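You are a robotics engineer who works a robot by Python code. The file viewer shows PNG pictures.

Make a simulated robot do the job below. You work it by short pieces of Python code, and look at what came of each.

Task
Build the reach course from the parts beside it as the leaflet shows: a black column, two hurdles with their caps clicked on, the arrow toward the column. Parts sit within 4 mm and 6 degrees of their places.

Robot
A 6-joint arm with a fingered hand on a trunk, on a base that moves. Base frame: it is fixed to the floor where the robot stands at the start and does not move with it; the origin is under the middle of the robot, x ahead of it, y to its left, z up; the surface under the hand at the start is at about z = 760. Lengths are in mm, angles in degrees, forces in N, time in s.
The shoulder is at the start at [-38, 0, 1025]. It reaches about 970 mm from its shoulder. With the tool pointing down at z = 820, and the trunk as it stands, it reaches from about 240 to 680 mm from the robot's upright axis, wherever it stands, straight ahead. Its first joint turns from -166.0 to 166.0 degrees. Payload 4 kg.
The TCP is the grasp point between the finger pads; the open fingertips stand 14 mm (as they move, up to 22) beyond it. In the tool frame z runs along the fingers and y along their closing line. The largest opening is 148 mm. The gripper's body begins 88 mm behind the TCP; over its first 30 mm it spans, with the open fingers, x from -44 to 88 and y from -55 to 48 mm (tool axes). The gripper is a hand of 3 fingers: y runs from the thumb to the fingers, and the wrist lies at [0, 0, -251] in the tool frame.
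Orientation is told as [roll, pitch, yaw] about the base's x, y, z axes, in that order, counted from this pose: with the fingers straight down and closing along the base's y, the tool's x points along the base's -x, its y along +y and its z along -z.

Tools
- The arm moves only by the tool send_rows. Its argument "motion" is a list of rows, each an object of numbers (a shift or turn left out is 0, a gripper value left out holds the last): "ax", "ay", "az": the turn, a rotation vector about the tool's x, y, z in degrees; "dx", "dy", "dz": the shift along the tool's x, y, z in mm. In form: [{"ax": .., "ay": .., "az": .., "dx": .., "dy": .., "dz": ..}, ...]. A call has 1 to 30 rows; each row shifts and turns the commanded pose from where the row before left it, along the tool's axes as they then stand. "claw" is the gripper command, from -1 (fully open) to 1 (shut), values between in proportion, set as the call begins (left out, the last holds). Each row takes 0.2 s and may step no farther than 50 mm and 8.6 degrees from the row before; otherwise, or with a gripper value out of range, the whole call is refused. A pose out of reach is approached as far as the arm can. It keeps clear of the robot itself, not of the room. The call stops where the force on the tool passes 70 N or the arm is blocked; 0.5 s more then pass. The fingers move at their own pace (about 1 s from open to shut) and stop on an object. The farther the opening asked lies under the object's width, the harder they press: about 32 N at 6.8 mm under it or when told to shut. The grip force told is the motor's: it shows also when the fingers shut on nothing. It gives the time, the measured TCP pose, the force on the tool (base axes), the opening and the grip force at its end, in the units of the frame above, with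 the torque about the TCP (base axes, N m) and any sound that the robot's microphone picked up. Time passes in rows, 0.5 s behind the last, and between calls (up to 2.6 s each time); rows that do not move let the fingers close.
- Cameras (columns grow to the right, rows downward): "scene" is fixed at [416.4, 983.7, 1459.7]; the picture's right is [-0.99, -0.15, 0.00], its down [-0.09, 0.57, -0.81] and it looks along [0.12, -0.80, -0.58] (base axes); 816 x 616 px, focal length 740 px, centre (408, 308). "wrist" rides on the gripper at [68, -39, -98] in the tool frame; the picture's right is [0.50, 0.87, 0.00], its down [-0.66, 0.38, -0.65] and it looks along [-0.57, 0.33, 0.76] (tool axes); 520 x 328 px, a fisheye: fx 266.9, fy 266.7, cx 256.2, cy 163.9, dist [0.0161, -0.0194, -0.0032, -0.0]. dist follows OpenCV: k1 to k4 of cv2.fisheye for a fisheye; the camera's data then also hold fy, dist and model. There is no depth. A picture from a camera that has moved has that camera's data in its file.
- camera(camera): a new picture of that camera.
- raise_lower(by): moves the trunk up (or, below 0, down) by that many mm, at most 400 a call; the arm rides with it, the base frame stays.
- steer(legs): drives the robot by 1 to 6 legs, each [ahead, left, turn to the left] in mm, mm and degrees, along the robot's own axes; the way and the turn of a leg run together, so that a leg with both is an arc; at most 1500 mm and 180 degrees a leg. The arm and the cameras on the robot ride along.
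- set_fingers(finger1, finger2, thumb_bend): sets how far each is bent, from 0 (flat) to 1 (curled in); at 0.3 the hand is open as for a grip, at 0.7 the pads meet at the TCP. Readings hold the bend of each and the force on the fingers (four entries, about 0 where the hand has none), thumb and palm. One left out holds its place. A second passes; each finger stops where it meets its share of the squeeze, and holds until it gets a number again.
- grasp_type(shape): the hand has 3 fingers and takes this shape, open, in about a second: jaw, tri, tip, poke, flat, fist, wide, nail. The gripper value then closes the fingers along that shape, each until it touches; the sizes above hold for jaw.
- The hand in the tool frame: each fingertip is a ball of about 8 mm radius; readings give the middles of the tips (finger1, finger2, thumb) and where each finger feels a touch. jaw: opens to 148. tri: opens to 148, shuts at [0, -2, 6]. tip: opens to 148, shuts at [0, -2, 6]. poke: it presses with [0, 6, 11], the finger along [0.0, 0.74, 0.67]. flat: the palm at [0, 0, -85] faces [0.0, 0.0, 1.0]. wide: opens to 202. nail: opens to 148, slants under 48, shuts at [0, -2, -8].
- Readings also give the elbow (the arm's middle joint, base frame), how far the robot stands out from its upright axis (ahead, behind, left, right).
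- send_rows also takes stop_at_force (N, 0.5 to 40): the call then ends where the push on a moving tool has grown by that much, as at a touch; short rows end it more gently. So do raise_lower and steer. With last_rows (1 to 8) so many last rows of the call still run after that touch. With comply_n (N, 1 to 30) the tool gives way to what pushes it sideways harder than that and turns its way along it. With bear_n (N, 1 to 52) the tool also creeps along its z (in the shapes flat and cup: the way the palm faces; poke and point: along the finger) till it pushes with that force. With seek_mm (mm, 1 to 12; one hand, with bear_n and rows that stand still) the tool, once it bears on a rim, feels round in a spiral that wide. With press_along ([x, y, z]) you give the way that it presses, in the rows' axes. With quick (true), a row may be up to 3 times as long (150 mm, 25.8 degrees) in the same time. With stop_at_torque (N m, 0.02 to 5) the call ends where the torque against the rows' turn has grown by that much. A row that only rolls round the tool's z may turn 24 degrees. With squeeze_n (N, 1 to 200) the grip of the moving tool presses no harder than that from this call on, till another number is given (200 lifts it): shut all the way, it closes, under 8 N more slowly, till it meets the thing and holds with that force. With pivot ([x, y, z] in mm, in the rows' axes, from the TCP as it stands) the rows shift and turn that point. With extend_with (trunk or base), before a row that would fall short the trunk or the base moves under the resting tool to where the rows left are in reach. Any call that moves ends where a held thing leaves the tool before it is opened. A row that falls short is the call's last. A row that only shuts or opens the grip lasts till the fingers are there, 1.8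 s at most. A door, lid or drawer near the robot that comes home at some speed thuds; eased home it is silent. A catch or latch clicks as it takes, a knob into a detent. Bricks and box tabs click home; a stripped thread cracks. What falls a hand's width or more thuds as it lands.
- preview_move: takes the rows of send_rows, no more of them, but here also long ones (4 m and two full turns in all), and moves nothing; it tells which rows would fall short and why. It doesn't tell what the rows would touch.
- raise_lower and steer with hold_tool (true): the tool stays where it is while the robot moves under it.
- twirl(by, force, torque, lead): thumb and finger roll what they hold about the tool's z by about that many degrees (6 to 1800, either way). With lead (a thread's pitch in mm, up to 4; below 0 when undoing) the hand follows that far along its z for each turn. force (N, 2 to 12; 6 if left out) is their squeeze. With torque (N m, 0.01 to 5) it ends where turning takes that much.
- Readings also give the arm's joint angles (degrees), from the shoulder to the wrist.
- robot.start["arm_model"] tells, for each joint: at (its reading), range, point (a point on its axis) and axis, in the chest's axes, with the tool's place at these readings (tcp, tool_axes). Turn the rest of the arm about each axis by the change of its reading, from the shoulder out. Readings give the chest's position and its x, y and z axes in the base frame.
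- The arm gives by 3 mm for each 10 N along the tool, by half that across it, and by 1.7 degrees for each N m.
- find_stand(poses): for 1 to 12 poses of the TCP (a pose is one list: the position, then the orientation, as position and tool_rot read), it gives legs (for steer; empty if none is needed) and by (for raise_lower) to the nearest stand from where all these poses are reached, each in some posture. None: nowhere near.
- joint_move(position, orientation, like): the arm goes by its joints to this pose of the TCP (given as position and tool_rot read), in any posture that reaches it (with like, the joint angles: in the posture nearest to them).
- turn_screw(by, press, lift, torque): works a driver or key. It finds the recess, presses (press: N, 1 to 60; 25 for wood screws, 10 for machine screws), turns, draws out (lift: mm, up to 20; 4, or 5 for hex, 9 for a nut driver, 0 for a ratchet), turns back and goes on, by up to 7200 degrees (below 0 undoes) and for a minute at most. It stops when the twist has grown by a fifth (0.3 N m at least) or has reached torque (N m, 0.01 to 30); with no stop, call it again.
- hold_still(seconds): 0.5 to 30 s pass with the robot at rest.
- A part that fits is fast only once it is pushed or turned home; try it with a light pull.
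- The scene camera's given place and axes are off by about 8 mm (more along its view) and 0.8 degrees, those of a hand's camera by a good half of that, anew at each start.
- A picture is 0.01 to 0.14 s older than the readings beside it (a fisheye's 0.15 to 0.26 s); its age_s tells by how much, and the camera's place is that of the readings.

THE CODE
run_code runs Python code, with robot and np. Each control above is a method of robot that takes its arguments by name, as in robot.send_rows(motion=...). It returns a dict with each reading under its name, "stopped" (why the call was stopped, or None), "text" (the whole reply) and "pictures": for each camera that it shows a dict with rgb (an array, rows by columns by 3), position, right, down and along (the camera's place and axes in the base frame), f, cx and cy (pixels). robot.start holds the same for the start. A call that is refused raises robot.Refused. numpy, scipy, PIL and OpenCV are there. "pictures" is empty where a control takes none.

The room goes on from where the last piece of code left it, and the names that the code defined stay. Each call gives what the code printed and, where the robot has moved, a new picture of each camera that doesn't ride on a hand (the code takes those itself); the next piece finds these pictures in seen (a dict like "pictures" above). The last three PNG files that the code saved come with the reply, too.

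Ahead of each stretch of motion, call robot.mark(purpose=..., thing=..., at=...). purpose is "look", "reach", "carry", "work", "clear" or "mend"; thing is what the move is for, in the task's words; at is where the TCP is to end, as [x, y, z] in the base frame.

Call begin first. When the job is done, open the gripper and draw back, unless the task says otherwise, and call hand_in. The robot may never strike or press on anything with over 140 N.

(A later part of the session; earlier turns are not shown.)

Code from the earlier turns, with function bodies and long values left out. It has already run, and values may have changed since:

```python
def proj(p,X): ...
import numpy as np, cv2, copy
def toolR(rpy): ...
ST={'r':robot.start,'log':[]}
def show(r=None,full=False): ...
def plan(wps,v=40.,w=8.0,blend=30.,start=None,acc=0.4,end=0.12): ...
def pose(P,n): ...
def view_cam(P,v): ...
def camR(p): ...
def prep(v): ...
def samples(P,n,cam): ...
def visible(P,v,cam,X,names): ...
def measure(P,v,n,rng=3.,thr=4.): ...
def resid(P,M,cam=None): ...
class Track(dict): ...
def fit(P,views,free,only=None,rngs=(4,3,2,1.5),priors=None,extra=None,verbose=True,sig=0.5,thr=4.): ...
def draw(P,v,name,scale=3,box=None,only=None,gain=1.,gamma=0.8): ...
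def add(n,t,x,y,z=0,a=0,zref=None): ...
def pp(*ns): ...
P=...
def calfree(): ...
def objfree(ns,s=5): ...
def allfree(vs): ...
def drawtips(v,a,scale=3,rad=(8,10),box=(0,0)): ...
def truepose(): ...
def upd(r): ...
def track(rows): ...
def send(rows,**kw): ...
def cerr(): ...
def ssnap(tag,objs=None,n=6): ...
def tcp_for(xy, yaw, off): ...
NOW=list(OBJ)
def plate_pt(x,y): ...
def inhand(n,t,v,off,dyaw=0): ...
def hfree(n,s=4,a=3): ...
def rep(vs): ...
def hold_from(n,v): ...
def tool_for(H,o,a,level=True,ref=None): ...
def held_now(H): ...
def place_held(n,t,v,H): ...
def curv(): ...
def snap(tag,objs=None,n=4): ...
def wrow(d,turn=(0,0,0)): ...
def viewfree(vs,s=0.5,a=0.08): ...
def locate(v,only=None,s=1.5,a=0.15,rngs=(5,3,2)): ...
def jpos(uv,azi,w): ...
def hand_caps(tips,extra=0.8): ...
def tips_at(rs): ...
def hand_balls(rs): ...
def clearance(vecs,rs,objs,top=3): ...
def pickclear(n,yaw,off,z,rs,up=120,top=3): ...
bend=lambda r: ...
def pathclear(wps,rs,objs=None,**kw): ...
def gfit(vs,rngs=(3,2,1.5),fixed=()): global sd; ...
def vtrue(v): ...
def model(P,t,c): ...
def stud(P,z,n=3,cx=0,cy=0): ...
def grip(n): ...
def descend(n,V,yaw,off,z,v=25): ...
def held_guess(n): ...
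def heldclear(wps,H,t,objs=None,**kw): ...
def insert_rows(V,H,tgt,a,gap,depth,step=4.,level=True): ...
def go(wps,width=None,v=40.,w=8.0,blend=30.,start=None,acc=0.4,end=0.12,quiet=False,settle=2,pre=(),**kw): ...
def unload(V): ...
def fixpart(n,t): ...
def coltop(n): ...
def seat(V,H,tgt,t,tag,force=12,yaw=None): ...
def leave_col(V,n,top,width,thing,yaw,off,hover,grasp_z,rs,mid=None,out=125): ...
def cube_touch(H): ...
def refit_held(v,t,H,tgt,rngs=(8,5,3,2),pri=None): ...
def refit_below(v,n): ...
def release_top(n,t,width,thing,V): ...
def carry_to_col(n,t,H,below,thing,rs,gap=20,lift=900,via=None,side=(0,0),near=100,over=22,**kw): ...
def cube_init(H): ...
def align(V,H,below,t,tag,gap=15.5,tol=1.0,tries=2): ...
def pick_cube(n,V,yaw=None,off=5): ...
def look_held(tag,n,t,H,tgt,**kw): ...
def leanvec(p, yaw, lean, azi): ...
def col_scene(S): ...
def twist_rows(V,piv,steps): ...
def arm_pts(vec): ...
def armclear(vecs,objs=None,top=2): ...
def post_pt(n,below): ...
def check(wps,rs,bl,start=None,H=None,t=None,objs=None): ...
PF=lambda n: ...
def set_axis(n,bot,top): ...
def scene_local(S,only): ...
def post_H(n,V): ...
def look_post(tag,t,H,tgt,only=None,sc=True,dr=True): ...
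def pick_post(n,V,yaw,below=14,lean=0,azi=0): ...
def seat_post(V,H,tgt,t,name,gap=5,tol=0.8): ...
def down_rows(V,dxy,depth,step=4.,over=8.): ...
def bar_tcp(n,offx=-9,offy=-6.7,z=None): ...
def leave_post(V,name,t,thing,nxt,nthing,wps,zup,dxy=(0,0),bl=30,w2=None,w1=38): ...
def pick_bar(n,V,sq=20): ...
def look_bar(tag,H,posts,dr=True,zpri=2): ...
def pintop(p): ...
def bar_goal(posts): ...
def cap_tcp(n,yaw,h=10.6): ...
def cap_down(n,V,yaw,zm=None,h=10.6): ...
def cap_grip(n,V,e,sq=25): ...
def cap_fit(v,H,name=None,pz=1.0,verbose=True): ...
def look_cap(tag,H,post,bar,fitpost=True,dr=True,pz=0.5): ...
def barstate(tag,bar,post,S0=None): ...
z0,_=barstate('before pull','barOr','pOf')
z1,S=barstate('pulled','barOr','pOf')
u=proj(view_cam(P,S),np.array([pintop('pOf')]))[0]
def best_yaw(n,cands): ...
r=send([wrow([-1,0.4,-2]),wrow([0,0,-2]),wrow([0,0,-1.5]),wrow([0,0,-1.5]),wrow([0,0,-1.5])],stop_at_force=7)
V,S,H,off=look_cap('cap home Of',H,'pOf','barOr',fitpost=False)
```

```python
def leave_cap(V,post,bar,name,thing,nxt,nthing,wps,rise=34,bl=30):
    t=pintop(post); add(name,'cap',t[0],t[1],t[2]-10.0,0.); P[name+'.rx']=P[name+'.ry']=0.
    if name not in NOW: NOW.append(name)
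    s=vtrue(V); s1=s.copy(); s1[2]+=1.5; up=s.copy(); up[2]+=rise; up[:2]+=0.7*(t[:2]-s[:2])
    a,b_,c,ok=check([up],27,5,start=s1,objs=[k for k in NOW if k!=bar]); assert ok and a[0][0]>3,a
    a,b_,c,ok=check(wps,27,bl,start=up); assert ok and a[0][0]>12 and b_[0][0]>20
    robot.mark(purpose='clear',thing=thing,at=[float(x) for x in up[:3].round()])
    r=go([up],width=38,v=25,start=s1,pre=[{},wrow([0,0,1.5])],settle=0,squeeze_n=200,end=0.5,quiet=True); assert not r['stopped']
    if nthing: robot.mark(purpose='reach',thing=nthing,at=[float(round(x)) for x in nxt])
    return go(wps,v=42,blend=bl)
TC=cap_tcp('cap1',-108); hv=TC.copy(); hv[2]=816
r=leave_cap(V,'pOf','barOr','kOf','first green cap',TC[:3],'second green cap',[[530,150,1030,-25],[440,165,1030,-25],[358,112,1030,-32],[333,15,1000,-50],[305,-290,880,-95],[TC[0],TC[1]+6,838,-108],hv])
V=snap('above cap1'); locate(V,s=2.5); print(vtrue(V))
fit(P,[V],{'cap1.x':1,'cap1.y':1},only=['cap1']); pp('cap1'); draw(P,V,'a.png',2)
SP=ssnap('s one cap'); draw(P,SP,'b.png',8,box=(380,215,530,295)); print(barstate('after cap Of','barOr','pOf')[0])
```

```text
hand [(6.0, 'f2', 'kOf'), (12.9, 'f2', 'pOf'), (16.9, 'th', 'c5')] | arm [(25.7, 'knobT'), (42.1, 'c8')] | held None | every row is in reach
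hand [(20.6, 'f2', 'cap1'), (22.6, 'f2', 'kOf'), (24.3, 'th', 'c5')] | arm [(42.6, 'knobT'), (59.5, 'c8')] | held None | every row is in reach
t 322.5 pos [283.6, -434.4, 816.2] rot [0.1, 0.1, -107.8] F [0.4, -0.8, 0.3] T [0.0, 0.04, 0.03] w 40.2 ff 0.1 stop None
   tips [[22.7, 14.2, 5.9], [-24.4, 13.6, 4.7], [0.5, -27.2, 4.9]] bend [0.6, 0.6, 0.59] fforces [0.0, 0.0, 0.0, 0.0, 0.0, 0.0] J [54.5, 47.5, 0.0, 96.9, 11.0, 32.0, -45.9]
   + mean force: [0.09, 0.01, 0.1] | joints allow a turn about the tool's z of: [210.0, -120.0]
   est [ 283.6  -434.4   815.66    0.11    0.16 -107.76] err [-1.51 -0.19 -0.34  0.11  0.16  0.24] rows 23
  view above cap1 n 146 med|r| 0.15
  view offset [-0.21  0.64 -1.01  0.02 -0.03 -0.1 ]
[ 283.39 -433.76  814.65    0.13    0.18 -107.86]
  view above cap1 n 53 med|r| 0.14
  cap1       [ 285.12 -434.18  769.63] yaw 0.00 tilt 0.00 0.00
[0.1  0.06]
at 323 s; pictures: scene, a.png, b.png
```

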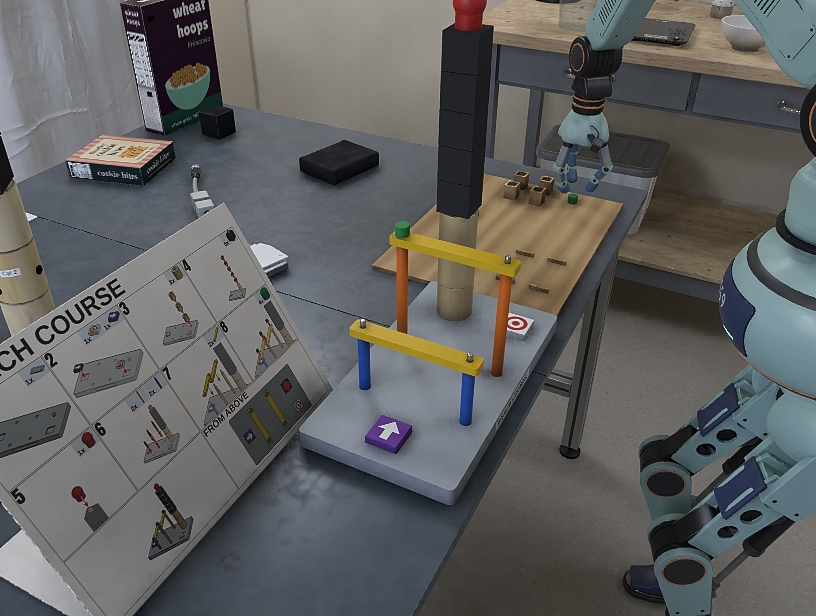

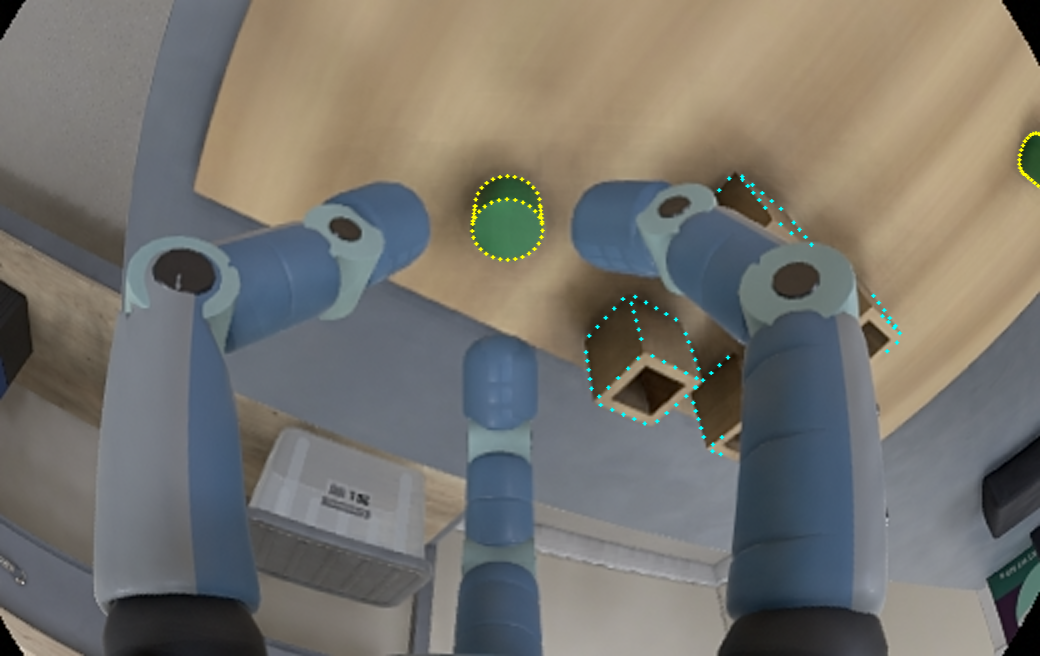

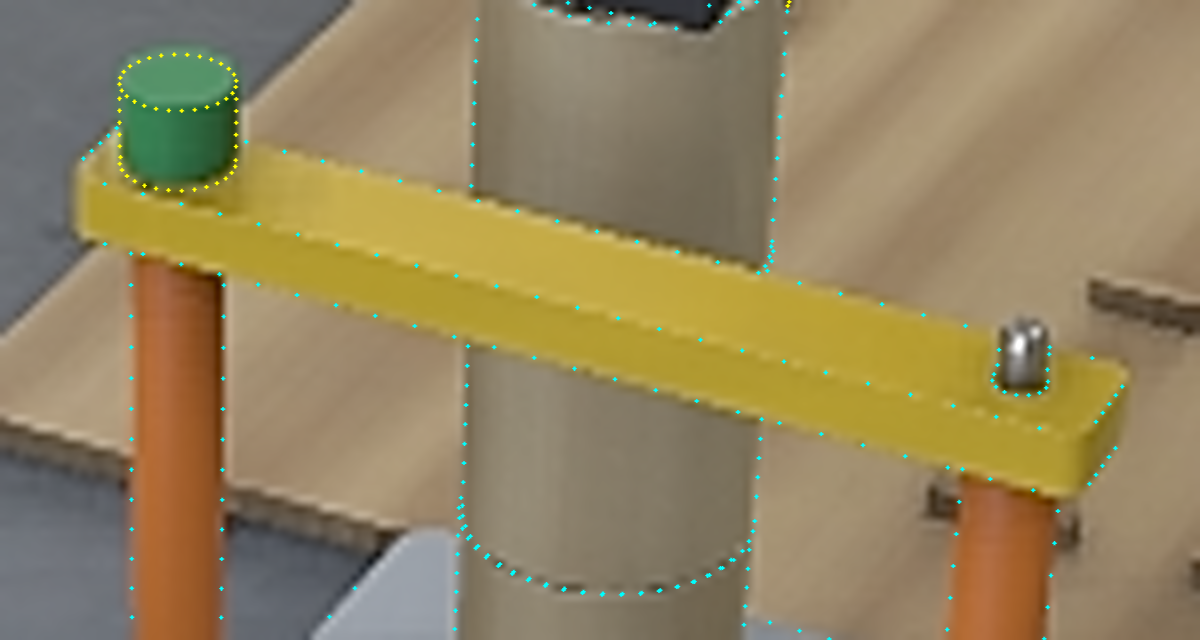

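```python
fit(P,[SP],{'kOf.z':2,'kOf.x':1},only=['kOf'],rngs=(2,1.5)); pp('kOf')
V,e=cap_down('cap1',V,-108,h=11.6)
V,H=cap_grip('cap1',V,e,sq=22)
H=cap_fit(V,H,'a.png',pz=0.5); print(H[0])
NOW.remove('cap1'); s=vtrue(V)
G=pintop('pOn'); o=pose(P,'cap1')[0]
pts=[([o[0],o[1],o[2]+50],0),([305,-290,880],14),([333,15,990],60),([365,120,1012],78),([G[0]-4,G[1]-4,1008],83),(G+[0,0,14],83)]
wps=[tool_for(H,p,a) for p,a in pts]
a,b_,c,ok=check(wps,16,22,start=s,H=H,t='cap'); Tend=tool_for(H,G-[0,0,10],83); print(Tend,clearance([Tend],26,NOW,top=4),armclear([Tend]))
rows,Q=plan(wps,v=40,blend=22,start=s,acc=0.3); print(len(rows))
assert ok and a[0][0]>12 and b_[0][0]>30 and c[0][0]>12 and 13<ST['r']['grip_width']<19
robot.mark(purpose='carry',thing='second green cap onto the near orange pin',at=[float(round(x)) for x in Tend[:3]])
r=go(wps,v=40,blend=22,start=s,acc=0.3,settle=3)
V,S,H,off=look_cap('cap over On',H,'pOn','barOr')
```

```text
view s one cap n 54 med|r| 0.13
  kOf        [551.19 114.71 973.79] yaw 0.00 tilt 0.00 0.00
hand [(6.3, 'f2', 'cap1'), (18.7, 'f1', 'hor1'), (19.0, 'f2', 'hor2')] | arm [(198.0, 'hor2'), (198.9, 'hor1')] | held None | every row is in reach
t 324.0 pos [286.3, -433.0, 788.5] rot [-0.4, -0.1, -108.1] F [1.3, -0.8, 1.0] T [0.02, 0.02, -0.01] w 35.9 ff 0.1 stop None
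   tips [[23.2, 13.1, 6.7], [-22.1, 13.2, 5.5], [-0.4, -25.7, 5.8]] bend [0.6, 0.6, 0.6] fforces [0.0, 0.1, 0.1, 0.0, 0.0, 0.1] J [53.8, 51.0, 0.0, 95.4, 10.6, 30.2, -44.6]
   + mean force: [-0.24, -0.29, -0.45] | joints allow a turn about the tool's z of: [210.0, -120.0]
   est [ 285.64 -433.22  788.05   -0.39   -0.07 -108.16] err [ 0.52  0.96  1.52 -0.39 -0.07 -0.16] rows 5
  view at cap1 n 118 med|r| 0.14
  view offset [-0.18 -0.57 -0.57 -0.01 -0.05 -0.12]
err [ 0.35  0.38  0.95 -0.29]
t 326.9 pos [286.3, -433.0, 788.5] rot [-0.4, -0.1, -108.1] F [0.2, 0.4, -0.7] T [0.01, -0.02, 0.0] w 15.2 ff 15.4 stop None
   tips [[13.4, 7.7, 4.1], [-12.7, 7.4, 6.1], [-0.6, -15.2, 6.1]] bend [0.67, 0.67, 0.66] fforces [14.0, 14.3, 0.0, 0.0, 14.0, 0.0] J [53.8, 51.0, 0.0, 95.4, 10.6, 30.2, -44.6]
   + mean force: [-0.42, -0.18, 0.07] | touch: [[8.3, 5.0, 4.7], [-9.3, 4.9, 5.8], [0.4, -10.3, 6.0]] | joints allow a turn about the tool's z of: [210.0, -120.0]
  view cap1 gripped n 79 med|r| 0.17
  view offset [-0.24 -0.53 -0.75  0.04 -0.05 -0.1 ]
[ 285.35 -433.75  787.35   -0.35   -0.02 -108.26]
  view cap1 gripped n 13 med|r| 0.08
  cap1       [ 285.6  -434.44  769.72] yaw 0.00 tilt 0.07 -0.11
[-0.57  0.56 17.63]
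  cap fit n 50 med 0.24 shift [ 0.32  0.34  0.49  0.3  -1.83] axis [-1.94 -0.37]
[-0.14  0.76 17.13]
hand [(17.5, 'f1', 'pOn'), (22.9, 'f2', 'hor2'), (23.1, 'f1', 'hor1')] | arm [(75.5, 'c8'), (76.7, 'knobT')] | held [(15.1, 'pOn'), (24.2, 'barOr'), (42.0, 'hor2')] | every row is in reach
[408.23 161.9  989.9   -2.08  -0.98 -25.25] [(1.3, 'f2', 'barOr'), (11.6, 'f2', 'pOn'), (79.3, 'palm', 'c6'), (80.6, 'palm', 'c7')] [(90.2, 'c8'), (103.2, 'knobT')]
22
t 332.0 pos [406.2, 163.3, 1014.0] rot [-2.0, -1.2, -25.3] F [0.5, 0.6, -0.1] T [0.01, -0.01, -0.02] w 15.8 ff 15.2 stop None
   tips [[13.4, 7.7, 4.1], [-12.7, 7.4, 6.1], [0.2, -14.0, 5.0]] bend [0.67, 0.67, 0.66] fforces [14.2, 14.6, 0.0, 0.1, 15.1, 0.1] J [-23.0, 16.3, 0.0, 109.5, -6.4, 48.7, -37.6]
   + mean force: [-0.1, 0.53, 0.06] | touch: [[8.0, 4.5, 5.2], [-9.2, 5.6, 5.6], [-0.2, -8.8, 4.7]] | joints allow a turn about the tool's z of: [210.0, -130.0]
   est [ 406.62  163.19 1013.77   -1.99   -1.16  -25.28] err [-1.62  1.29 -0.12  0.09 -0.18 -0.03] rows 22
  view cap over On n 779 med|r| 0.17
  view offset [ 0.13 -0.24 -0.16  0.03  0.05 -0.08]
  cap fit n 48 med 0.25 shift [ 0.22  0.04 -0.04 -0.29  0.81] axis [0.66 0.26]
  view cap over On n 113 med|r| 0.22
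  view s cap over On n 150 med|r| 0.13
  pOn        [409.2  161.84 770.2 ] yaw 0.00 tilt -0.00 -0.16
  barOr      [479.96 138.39 961.04] yaw 161.58 tilt 0.00 0.00
  cap - pin top [-1.16  1.09 13.68] in tool [-0.32  0.89 17.17]
at 332 s; pictures: scene, a.png, b.png
```

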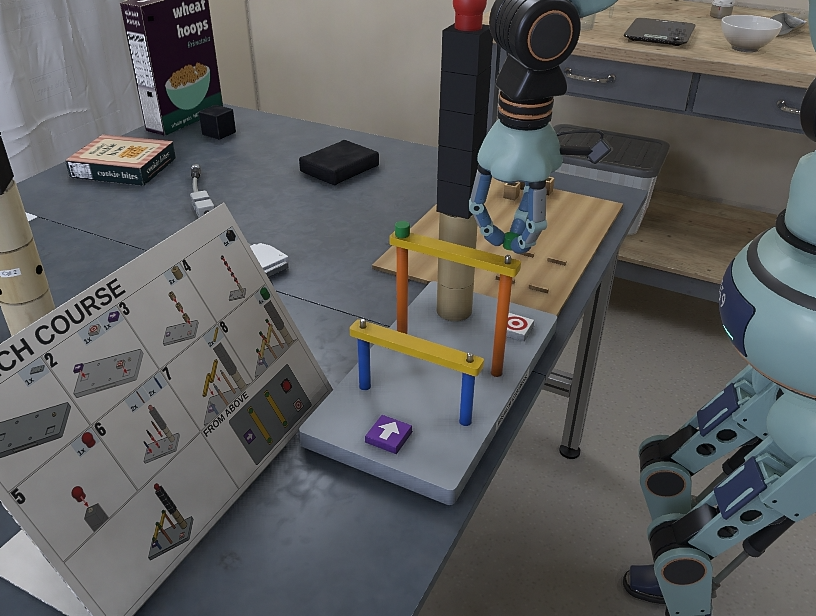

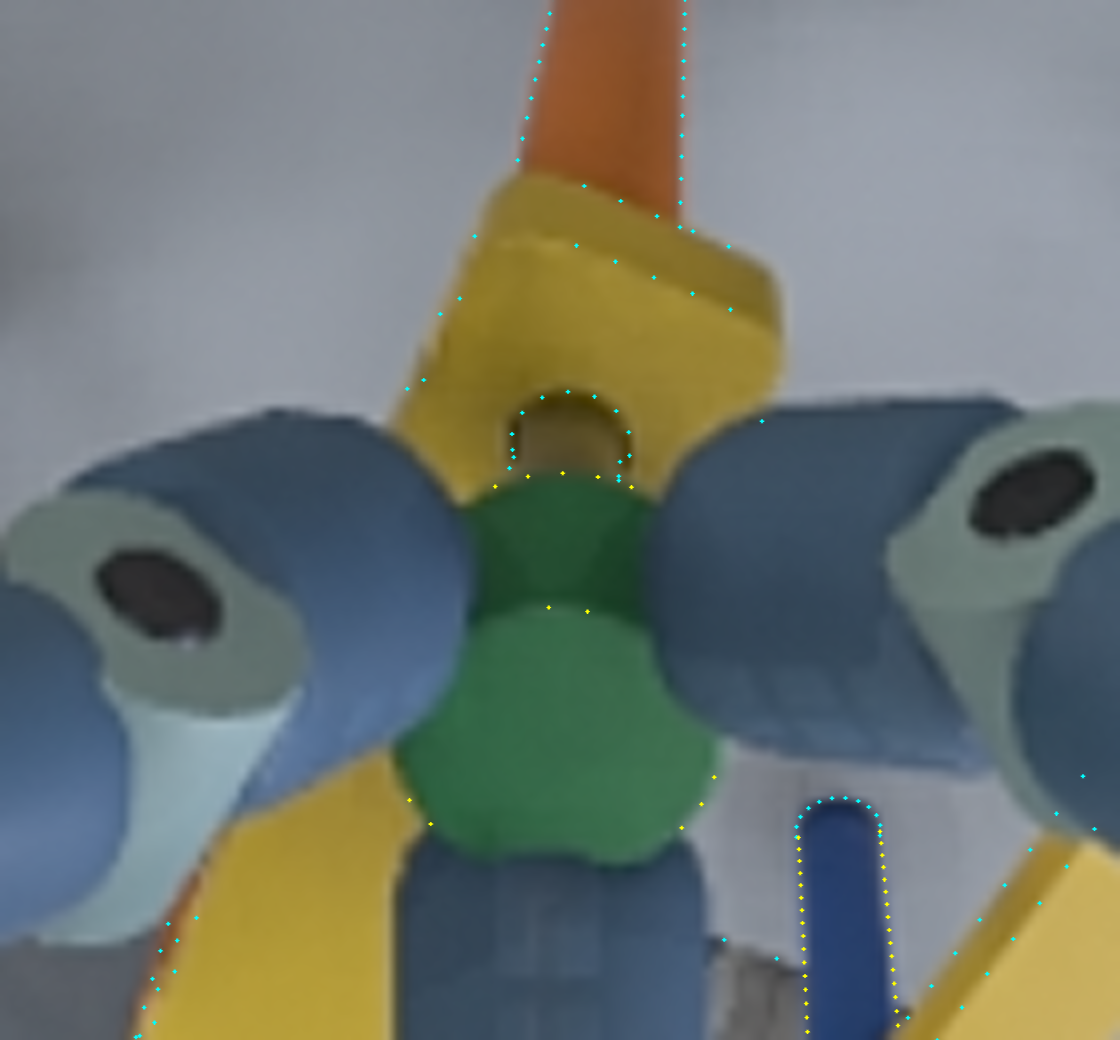

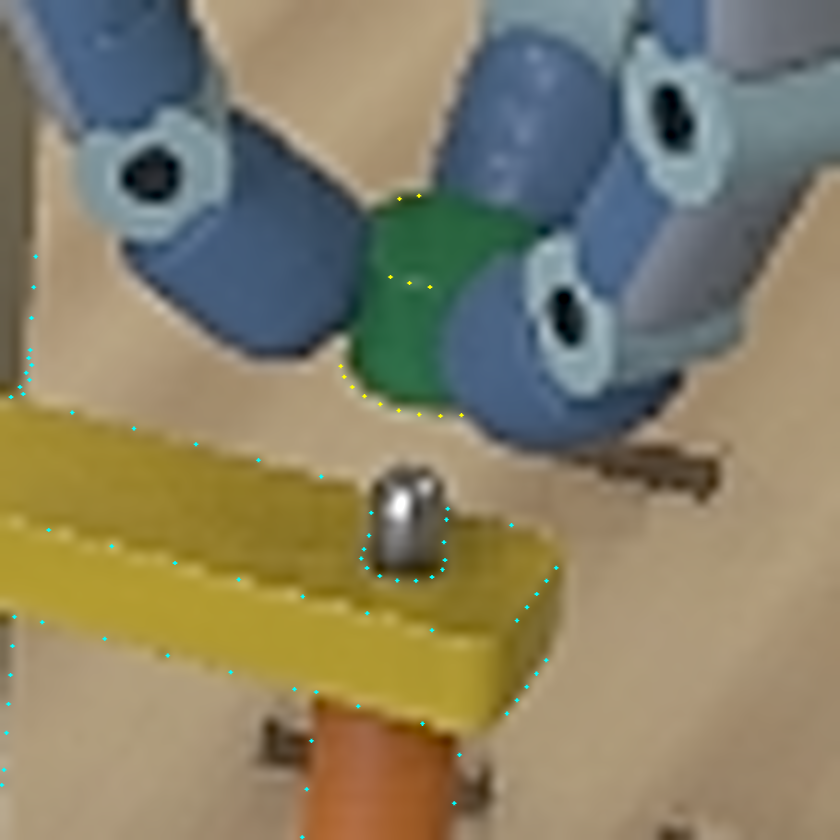

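```python
r=send(down_rows(V,np.array([1.4,-1.1]),off[2]+14,step=3.,over=8.),stop_at_force=7); show(r)
V,S,H,off=look_cap('cap on On',H,'pOn','barOr',fitpost=False)
```

```text
t 334.8 pos [408.5, 162.9, 990.3] rot [-1.8, -1.1, -25.3] F [0.4, 0.2, 2.0] T [0.02, -0.02, 0.01] w 15.8 ff 22.1 stop stopped in row 10: the force on the tool changed by as much as was asked; the commanded pose now lies on the row's line, as far along as the tool got
   tips [[12.1, 7.3, 5.1], [-12.7, 6.1, 5.4], [0.2, -14.0, 5.0]] bend [0.67, 0.67, 0.66] fforces [19.4, 19.8, 0.0, 0.0, 20.0, 0.0] J [-22.7, 18.5, 0.0, 110.7, -6.8, 45.3, -37.3]
   + touch: [[7.7, 5.6, 4.8], [-9.0, 5.2, 5.0], [0.6, -9.1, 4.9]] | joints allow a turn about the tool's z of: [210.0, -130.0] | heard: snap | stopped in row 10: the force on the tool changed by as much as was asked; the commanded pose now lies on the row's line, as far along as the tool got
  view cap on On n 765 med|r| 0.17
  view offset [-0.58 -0.59  0.07  0.01  0.07 -0.03]
  cap fit n 46 med 0.3 shift [ 0.42  0.15  0.16  1.03 -0.21] axis [ 0.44 -0.86]
  cap - pin top [ 0.13  0.28 -9.57] in tool [-0.64  1.2  17.01]
at 335 s; pictures: scene, a.png, b.png
```

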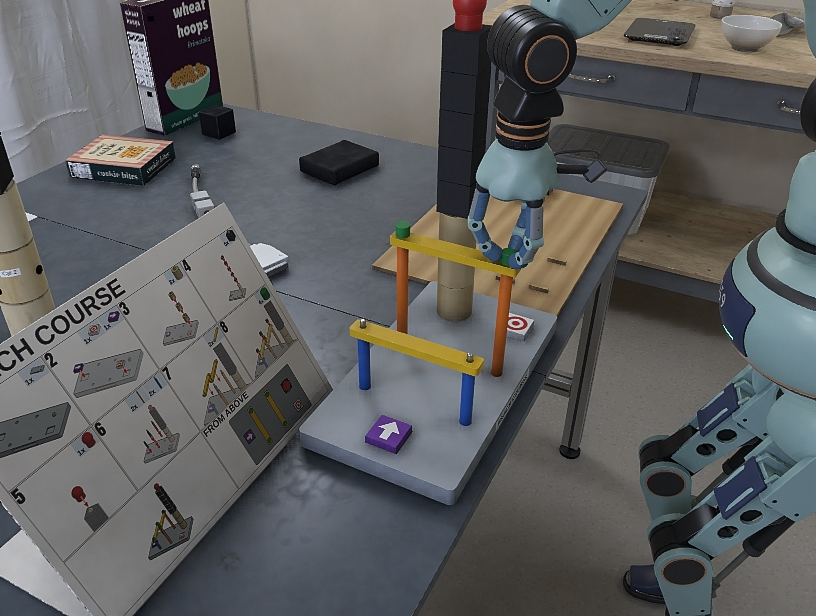

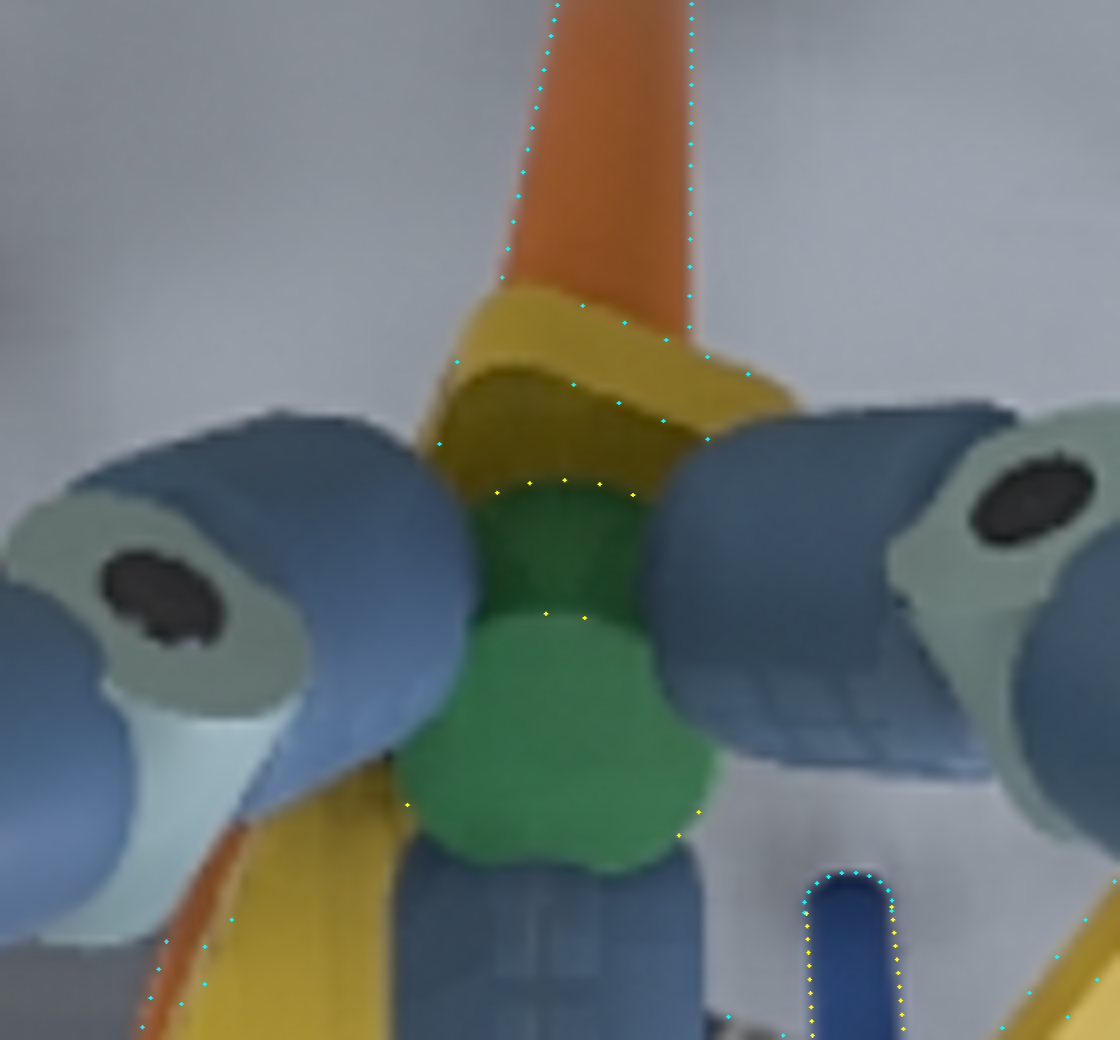

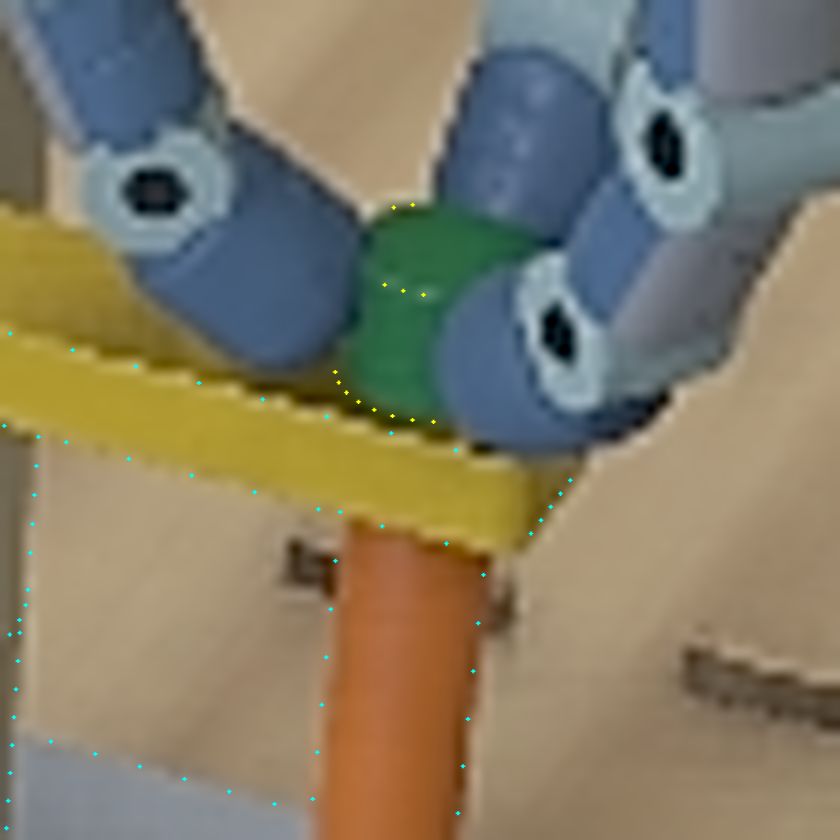

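```python
def pull_test(bar,post,thing):
    z0,_=barstate('before pull '+post,bar,post); p=curv()[:3]
    robot.mark(purpose='work',thing='light pull on the '+thing,at=[float(round(x)) for x in p+[0,0,3]])
    r=send([wrow([0,0,1.5]),wrow([0,0,1.5]),{},{}],stop_at_force=4); show(r)
    z1,S=barstate('pulled '+post,bar,post); print('bar end before',z0,'pulled',z1)
    u=proj(view_cam(P,S),np.array([pintop(post)]))[0]; draw(P,S,'c.png',9,box=(int(u[0]-55),int(u[1]-30),int(u[0]+55),int(u[1]+40)))
    ok=z1[0]-z0[0]>1.5
    if ok:
        robot.mark(purpose='work',thing='press the '+thing+' and its post home',at=[float(round(x)) for x in p])
        r=send([wrow([0,0,-2]),wrow([0,0,-2]),wrow([0,0,-1.5]),wrow([0,0,-1.5]),wrow([0,0,-1.5])],stop_at_force=7); show(r)
    return ok
ok=pull_test('barOr','pOn','second green cap'); print(ok)
V,S,H,off=look_cap('cap home On',H,'pOn','barOr',fitpost=False,dr=False); print(barstate('home','barOr','pOn')[0])
```

```text
t 336.1 pos [408.3, 162.1, 991.2] rot [-1.8, -1.0, -25.3] F [0.2, 0.3, 0.1] T [0.03, -0.04, -0.01] w 15.7 ff 15.4 stop None
   tips [[12.1, 7.3, 5.1], [-13.0, 7.2, 5.5], [0.2, -14.0, 5.0]] bend [0.67, 0.66, 0.66] fforces [14.1, 14.3, 0.0, 0.0, 14.6, 0.0] J [-22.7, 18.3, 0.0, 110.6, -6.7, 45.5, -37.4]
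   + mean force: [-0.32, 0.02, -0.78] | touch: [[7.9, 5.1, 4.5], [-8.8, 4.6, 6.8], [-0.1, -9.3, 4.7]] | joints allow a turn about the tool's z of: [210.0, -130.0]
bar end before [ 0.38 -0.07] pulled [ 1.88 -0.02]
False
  view cap home On n 767 med|r| 0.17
  view offset [-0.64 -0.04  0.27 -0.03 -0.07 -0.05]
  cap fit n 50 med 0.28 shift [-0.39  0.01  0.05  0.27 -0.02] axis [ 0.35 -1.09]
  cap - pin top [-0.61  0.37 -7.86] in tool [-0.28  1.04 16.96]
[ 1.88 -0.02]
at 336 s; pictures: scene, c.png
```

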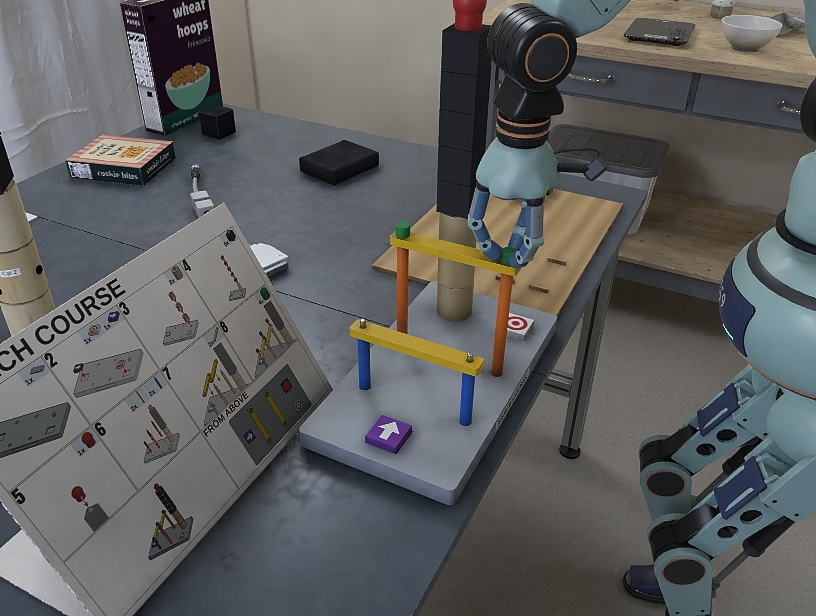

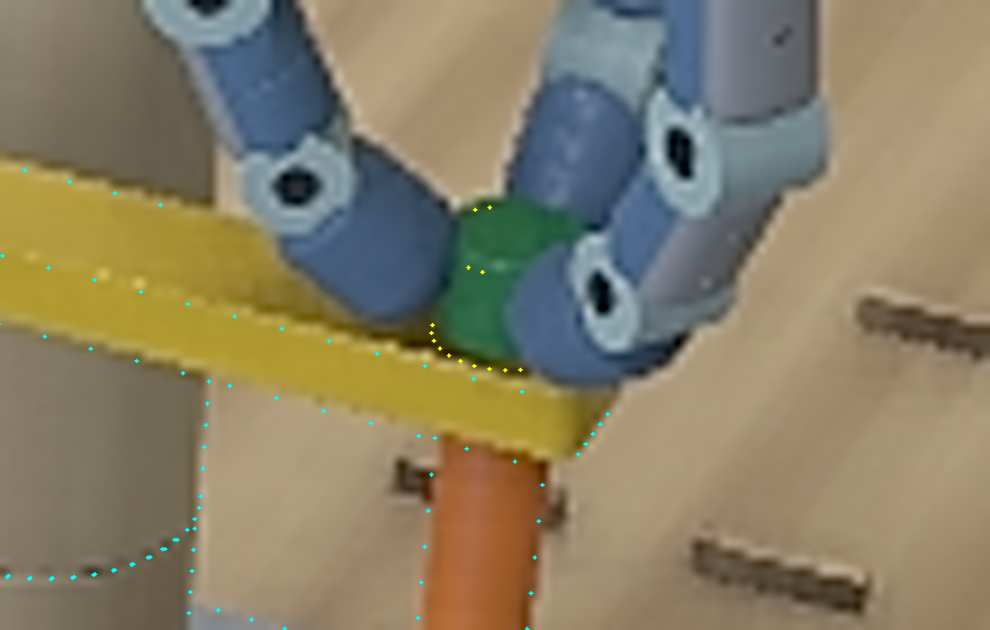

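```python
robot.mark(purpose='work',thing='press the second green cap and its post home',at=[408,162,990])
r=send([wrow([0,0,-2]),wrow([0,0,-1.5]),wrow([0,0,-1.5]),wrow([0,0,-1.5]),wrow([0,0,-1.5])],stop_at_force=7); show(r)
V,S,H,off=look_cap('cap home On',H,'pOn','barOr',fitpost=False,dr=False); z=barstate('home','barOr','pOn')[0]; print(z)
assert r['stopped'] and off[2]<-9
TC=cap_tcp('cap4',-60); hv=TC.copy(); hv[2]=816
r=leave_cap(V,'pOn','barOr','kOn','second green cap',TC[:3],'third green cap',[[358,112,1028,-30],[333,15,1005,-38],[350,-100,950,-48],[TC[0]-14,TC[1]+14,842,-60],hv],bl=35)
V=snap('above cap4'); locate(V,s=2.5); print(vtrue(V))
fit(P,[V],{'cap4.x':1,'cap4.y':1},only=['cap4']); pp('cap4'); draw(P,V,'a.png',2)
SP=ssnap('s two caps'); draw(P,SP,'b.png',8,box=(380,215,530,295)); print(barstate('after cap On','barOr','pOn')[0])
fit(P,[SP],{'kOf.z':2,'kOf.x':1,'kOn.z':2,'kOn.x':1},only=['kOf','kOn'],rngs=(2,1.5)); pp('kOf','kOn')
```

```text
t 337.5 pos [409.6, 161.0, 989.0] rot [-1.8, -1.1, -25.3] F [-0.4, 0.0, 0.7] T [0.04, -0.05, -0.02] w 16.0 ff 21.9 stop stopped in row 5: the force on the tool changed by as much as was asked; the commanded pose now lies on the row's line, as far along as the tool got
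   tips [[12.1, 7.3, 5.1], [-13.2, 7.2, 4.2], [0.2, -14.0, 5.0]] bend [0.67, 0.67, 0.66] fforces [20.0, 20.4, 0.0, 0.1, 20.5, 0.0] J [-22.6, 18.5, 0.0, 110.6, -6.7, 45.3, -37.5]
   + touch: [[7.7, 4.6, 4.4], [-8.9, 4.6, 4.7], [0.1, -8.6, 5.1]] | joints allow a turn about the tool's z of: [210.0, -130.0] | stopped in row 5: the force on the tool changed by as much as was asked; the commanded pose now lies on the row's line, as far along as the tool got
  view cap home On n 757 med|r| 0.18
  view offset [-1.53  0.62  0.36 -0.08 -0.02 -0.06]
  cap fit n 50 med 0.26 shift [ 0.29  0.13  0.02 -0.05  0.35] axis [ 0.72 -1.04]
  cap - pin top [ 0.5   0.1  -9.97] in tool [-0.48  1.27 16.93]
[ 0.46 -0.02]
hand [(7.5, 'f2', 'kOn'), (14.7, 'f1', 'pOn'), (79.1, 'palm', 'c6')] | arm [(91.8, 'c8'), (102.7, 'knobT')] | held None | every row is in reach
hand [(20.6, 'f1', 'cap4'), (22.1, 'f2', 'kOn'), (28.7, 'f2', 'pOn')] | arm [(72.7, 'c8'), (78.2, 'knobT')] | held None | every row is in reach
t 343.4 pos [515.3, -281.0, 817.3] rot [-0.4, -0.1, -60.1] F [-0.1, 0.3, -0.1] T [0.01, 0.0, 0.0] w 39.4 ff 0.0 stop None
   tips [[23.2, 13.1, 5.6], [-24.3, 12.5, 6.6], [-0.5, -27.4, 4.6]] bend [0.6, 0.6, 0.59] fforces [0.1, 0.0, 0.0, 0.1, 0.0, 0.0] J [27.3, 53.3, 0.0, 77.5, 4.0, 43.3, -60.1]
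   + mean force: [0.71, 0.33, -0.03] | joints allow a turn about the tool's z of: [230.0, -110.0]
   est [ 515.2  -281.28  817.45   -0.42   -0.05  -60.01] err [ 2.75 -1.91  1.45 -0.42 -0.05 -0.01] rows 17
  view above cap4 n 105 med|r| 0.17
  view offset [-0.45 -0.28 -0.42 -0.13  0.05 -0.02]
[ 514.75 -281.56  817.04   -0.53   -0.14  -60.03]
  view above cap4 n 52 med|r| 0.16
  cap4       [ 512.47 -279.37  769.63] yaw 0.00 tilt 0.00 0.00
[0.38 0.  ]
  view s two caps n 106 med|r| 0.14
  kOf        [551.2  114.71 973.77] yaw 0.00 tilt 0.00 0.00
  kOn        [408.49 161.84 973.72] yaw 0.00 tilt 0.00 0.00
at 343 s; pictures: scene, a.png, b.png
```

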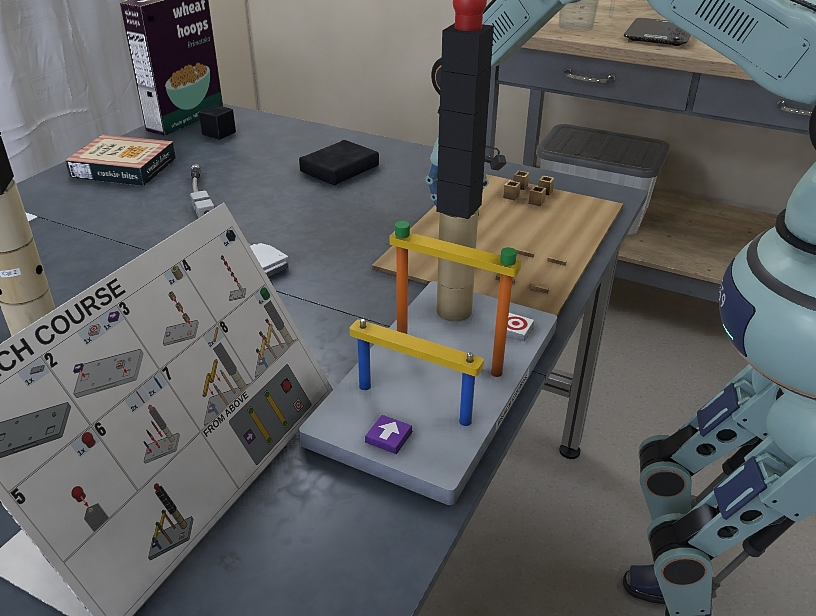

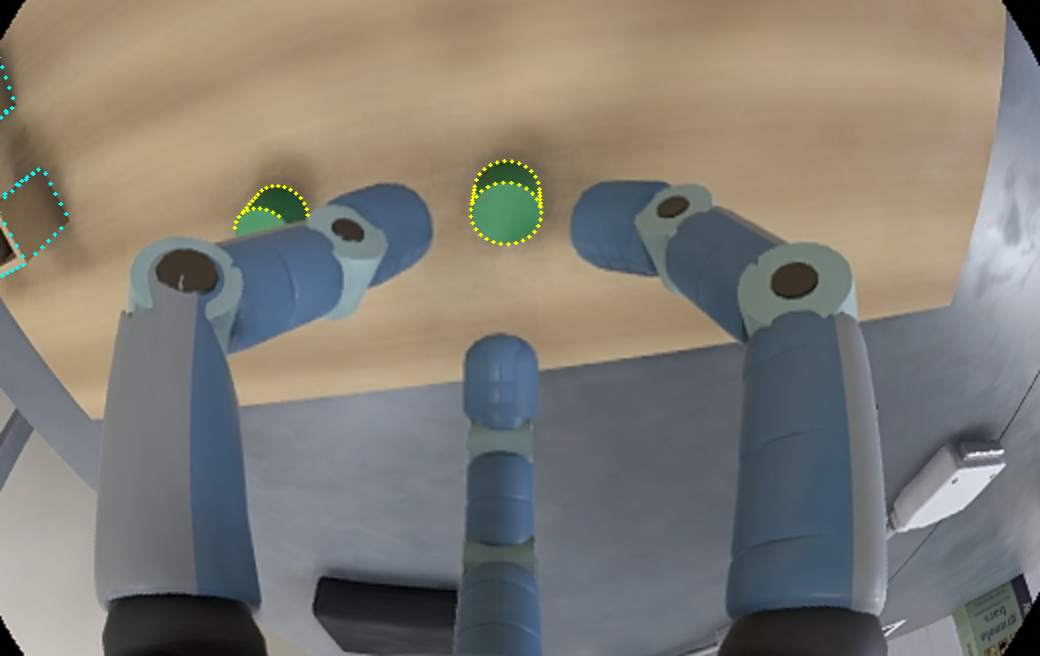

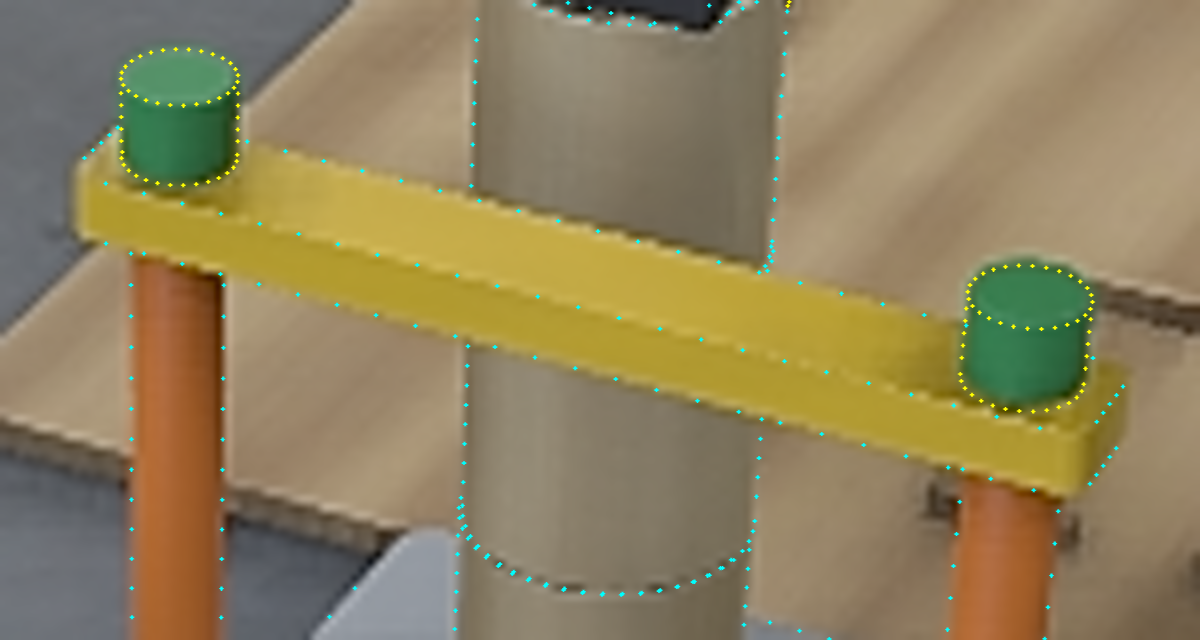

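```python
V,e=cap_down('cap4',V,-60,h=10.6)
V,H=cap_grip('cap4',V,e,sq=20)
H=cap_fit(V,H,'c.png',pz=0.5); print(H[0])
NOW.remove('cap4'); s=vtrue(V); o=pose(P,'cap4')[0]
H=(H[0],toolR(s[3:]).T@np.eye(3))
G=pintop('pBf')
pts=[([o[0],o[1],o[2]+45],0),([350,-100,935],12),([333,15,1000],22),([360,160,1016],32),([460,236,1008],35),([G[0]-12,G[1]+3,940],35),(G+[0,0,14],35)]
wps=[tool_for(H,p,a) for p,a in pts]
a,b_,c,ok=check(wps,16,25,start=s,H=H,t='cap'); Tend=tool_for(H,G-[0,0,9],35); print(Tend,clearance([Tend],26,NOW,top=5),armclear([Tend]))
rows,Q=plan(wps,v=42,blend=25,start=s,acc=0.3); print(len(rows))
assert ok and a[0][0]>12 and b_[0][0]>30 and c[0][0]>12 and 13<ST['r']['grip_width']<19 and len(rows)<=27
robot.mark(purpose='carry',thing='third green cap onto the far blue pin',at=[float(round(x)) for x in Tend[:3]])
r=go(wps,v=42,blend=25,start=s,acc=0.3,settle=3)
V,S,H,off=look_cap('cap over Bf',H,'pBf','barBlue')
```

```text
hand [(6.3, 'f1', 'cap4'), (31.9, 'th', 'cap3'), (121.6, 'th', 'hbl1')] | arm [(169.7, 'c8'), (176.9, 'knobT')] | held None | every row is in reach
t 344.9 pos [512.6, -279.2, 786.0] rot [0.0, -0.2, -60.0] F [-0.3, 0.3, -0.6] T [0.03, 0.04, -0.01] w 35.8 ff 0.0 stop None
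   tips [[21.4, 12.8, 5.7], [-22.6, 12.5, 7.1], [0.0, -26.0, 6.0]] bend [0.61, 0.61, 0.6] fforces [0.0, 0.0, 0.0, 0.0, 0.1, 0.0] J [27.2, 56.1, 0.0, 77.6, 4.7, 39.9, -60.7]
   + mean force: [-0.16, 0.07, -0.31] | joints allow a turn about the tool's z of: [230.0, -110.0]
   est [ 513.05 -278.95  786.      0.07   -0.27  -59.98] err [ 0.58  0.42  0.47  0.07 -0.27  0.02] rows 5
  view at cap4 n 56 med|r| 0.17
  view offset [-0.45 -0.36  0.73 -0.07  0.03 -0.02]
err [ 0.14  0.06  1.2  -0.01]
t 346.8 pos [511.6, -279.5, 785.4] rot [0.0, -0.2, -60.0] F [-0.1, -0.3, 0.1] T [-0.02, -0.02, 0.01] w 15.1 ff 20.4 stop None
   tips [[13.0, 7.3, 6.0], [-13.4, 8.2, 4.4], [-0.5, -14.4, 5.0]] bend [0.66, 0.66, 0.66] fforces [15.4, 15.3, 0.0, 0.1, 15.2, 0.0] J [27.2, 56.2, 0.0, 77.8, 4.8, 39.7, -60.8]
   + mean force: [0.33, 0.14, 0.17] | touch: [[8.3, 5.2, 6.6], [-9.3, 5.6, 5.2], [0.4, -8.9, 4.9]] | joints allow a turn about the tool's z of: [230.0, -110.0]
  view cap4 gripped n 5 med|r| 0.06
  view offset [-0.33 -0.17  0.34 -0.01  0.01 -0.01]
[ 511.36 -279.46  785.99    0.02   -0.26  -59.98]
  view cap4 gripped n 14 med|r| 0.10
  cap4       [ 513.12 -279.07  769.65] yaw 0.00 tilt 0.06 0.34
[-0.47  1.71 16.34]
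  cap fit n 61 med 0.2 shift [-0.03 -0.4  -0.29 -1.9   1.17] axis [1.51 1.84]
[-0.79  1.48 16.63]
hand [(16.9, 'f2', 'pBf'), (25.0, 'f1', 'barBlue'), (26.1, 'th', 'kOn')] | arm [(76.4, 'c8'), (83.8, 'knobT')] | held [(15.1, 'pBf'), (24.4, 'barBlue'), (26.0, 'kOn')] | every row is in reach
[584.71 217.93 910.49   0.02  -0.26 -24.98] [(2.1, 'f1', 'barBlue'), (10.7, 'f2', 'pBf'), (32.5, 'th', 'barOr'), (35.7, 'th', 'pOf'), (39.4, 'th', 'kOf')] [(80.7, 'c8'), (87.7, 'knobT')]
25
t 352.6 pos [583.9, 217.8, 935.6] rot [0.2, -0.4, -24.9] F [0.9, 0.2, -0.6] T [-0.02, 0.0, 0.0] w 16.5 ff 20.0 stop None
   tips [[13.3, 6.7, 4.7], [-13.4, 8.2, 4.4], [0.5, -13.5, 5.0]] bend [0.67, 0.67, 0.66] fforces [18.4, 18.8, 0.1, 0.1, 18.3, 0.0] J [-20.2, 47.0, 0.0, 67.0, -3.0, 59.0, -43.5]
   + mean force: [0.08, -0.15, -0.31] | touch: [[9.3, 3.4, 4.9], [-9.1, 5.2, 5.1], [0.0, -8.3, 4.7]] | joints allow a turn about the tool's z of: [210.0, -120.0]
   est [583.52 217.76 935.03   0.14  -0.45 -24.87] err [-1.18 -0.17  1.54  0.12 -0.2   0.11] rows 25
  view cap over Bf n 296 med|r| 0.19
  view offset [ 0.32 -0.43  0.32  0.04 -0.08 -0.06]
  cap fit n 56 med 0.21 shift [-0.51  0.23  2.8   0.32  0.91] axis [ 0.6  -0.38]
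  view cap over Bf n 58 med|r| 0.21
  view s cap over Bf n 153 med|r| 0.12
  pBf        [586.24 218.92 770.2 ] yaw 0.00 tilt 0.08 -0.14
  barBlue    [514.79 243.01 880.93] yaw 161.71 tilt 0.00 0.00
  cap - pin top [-1.07 -0.17 18.67] in tool [-0.25  1.49 13.82]
at 353 s; pictures: scene, c.png, a.png, b.png
```

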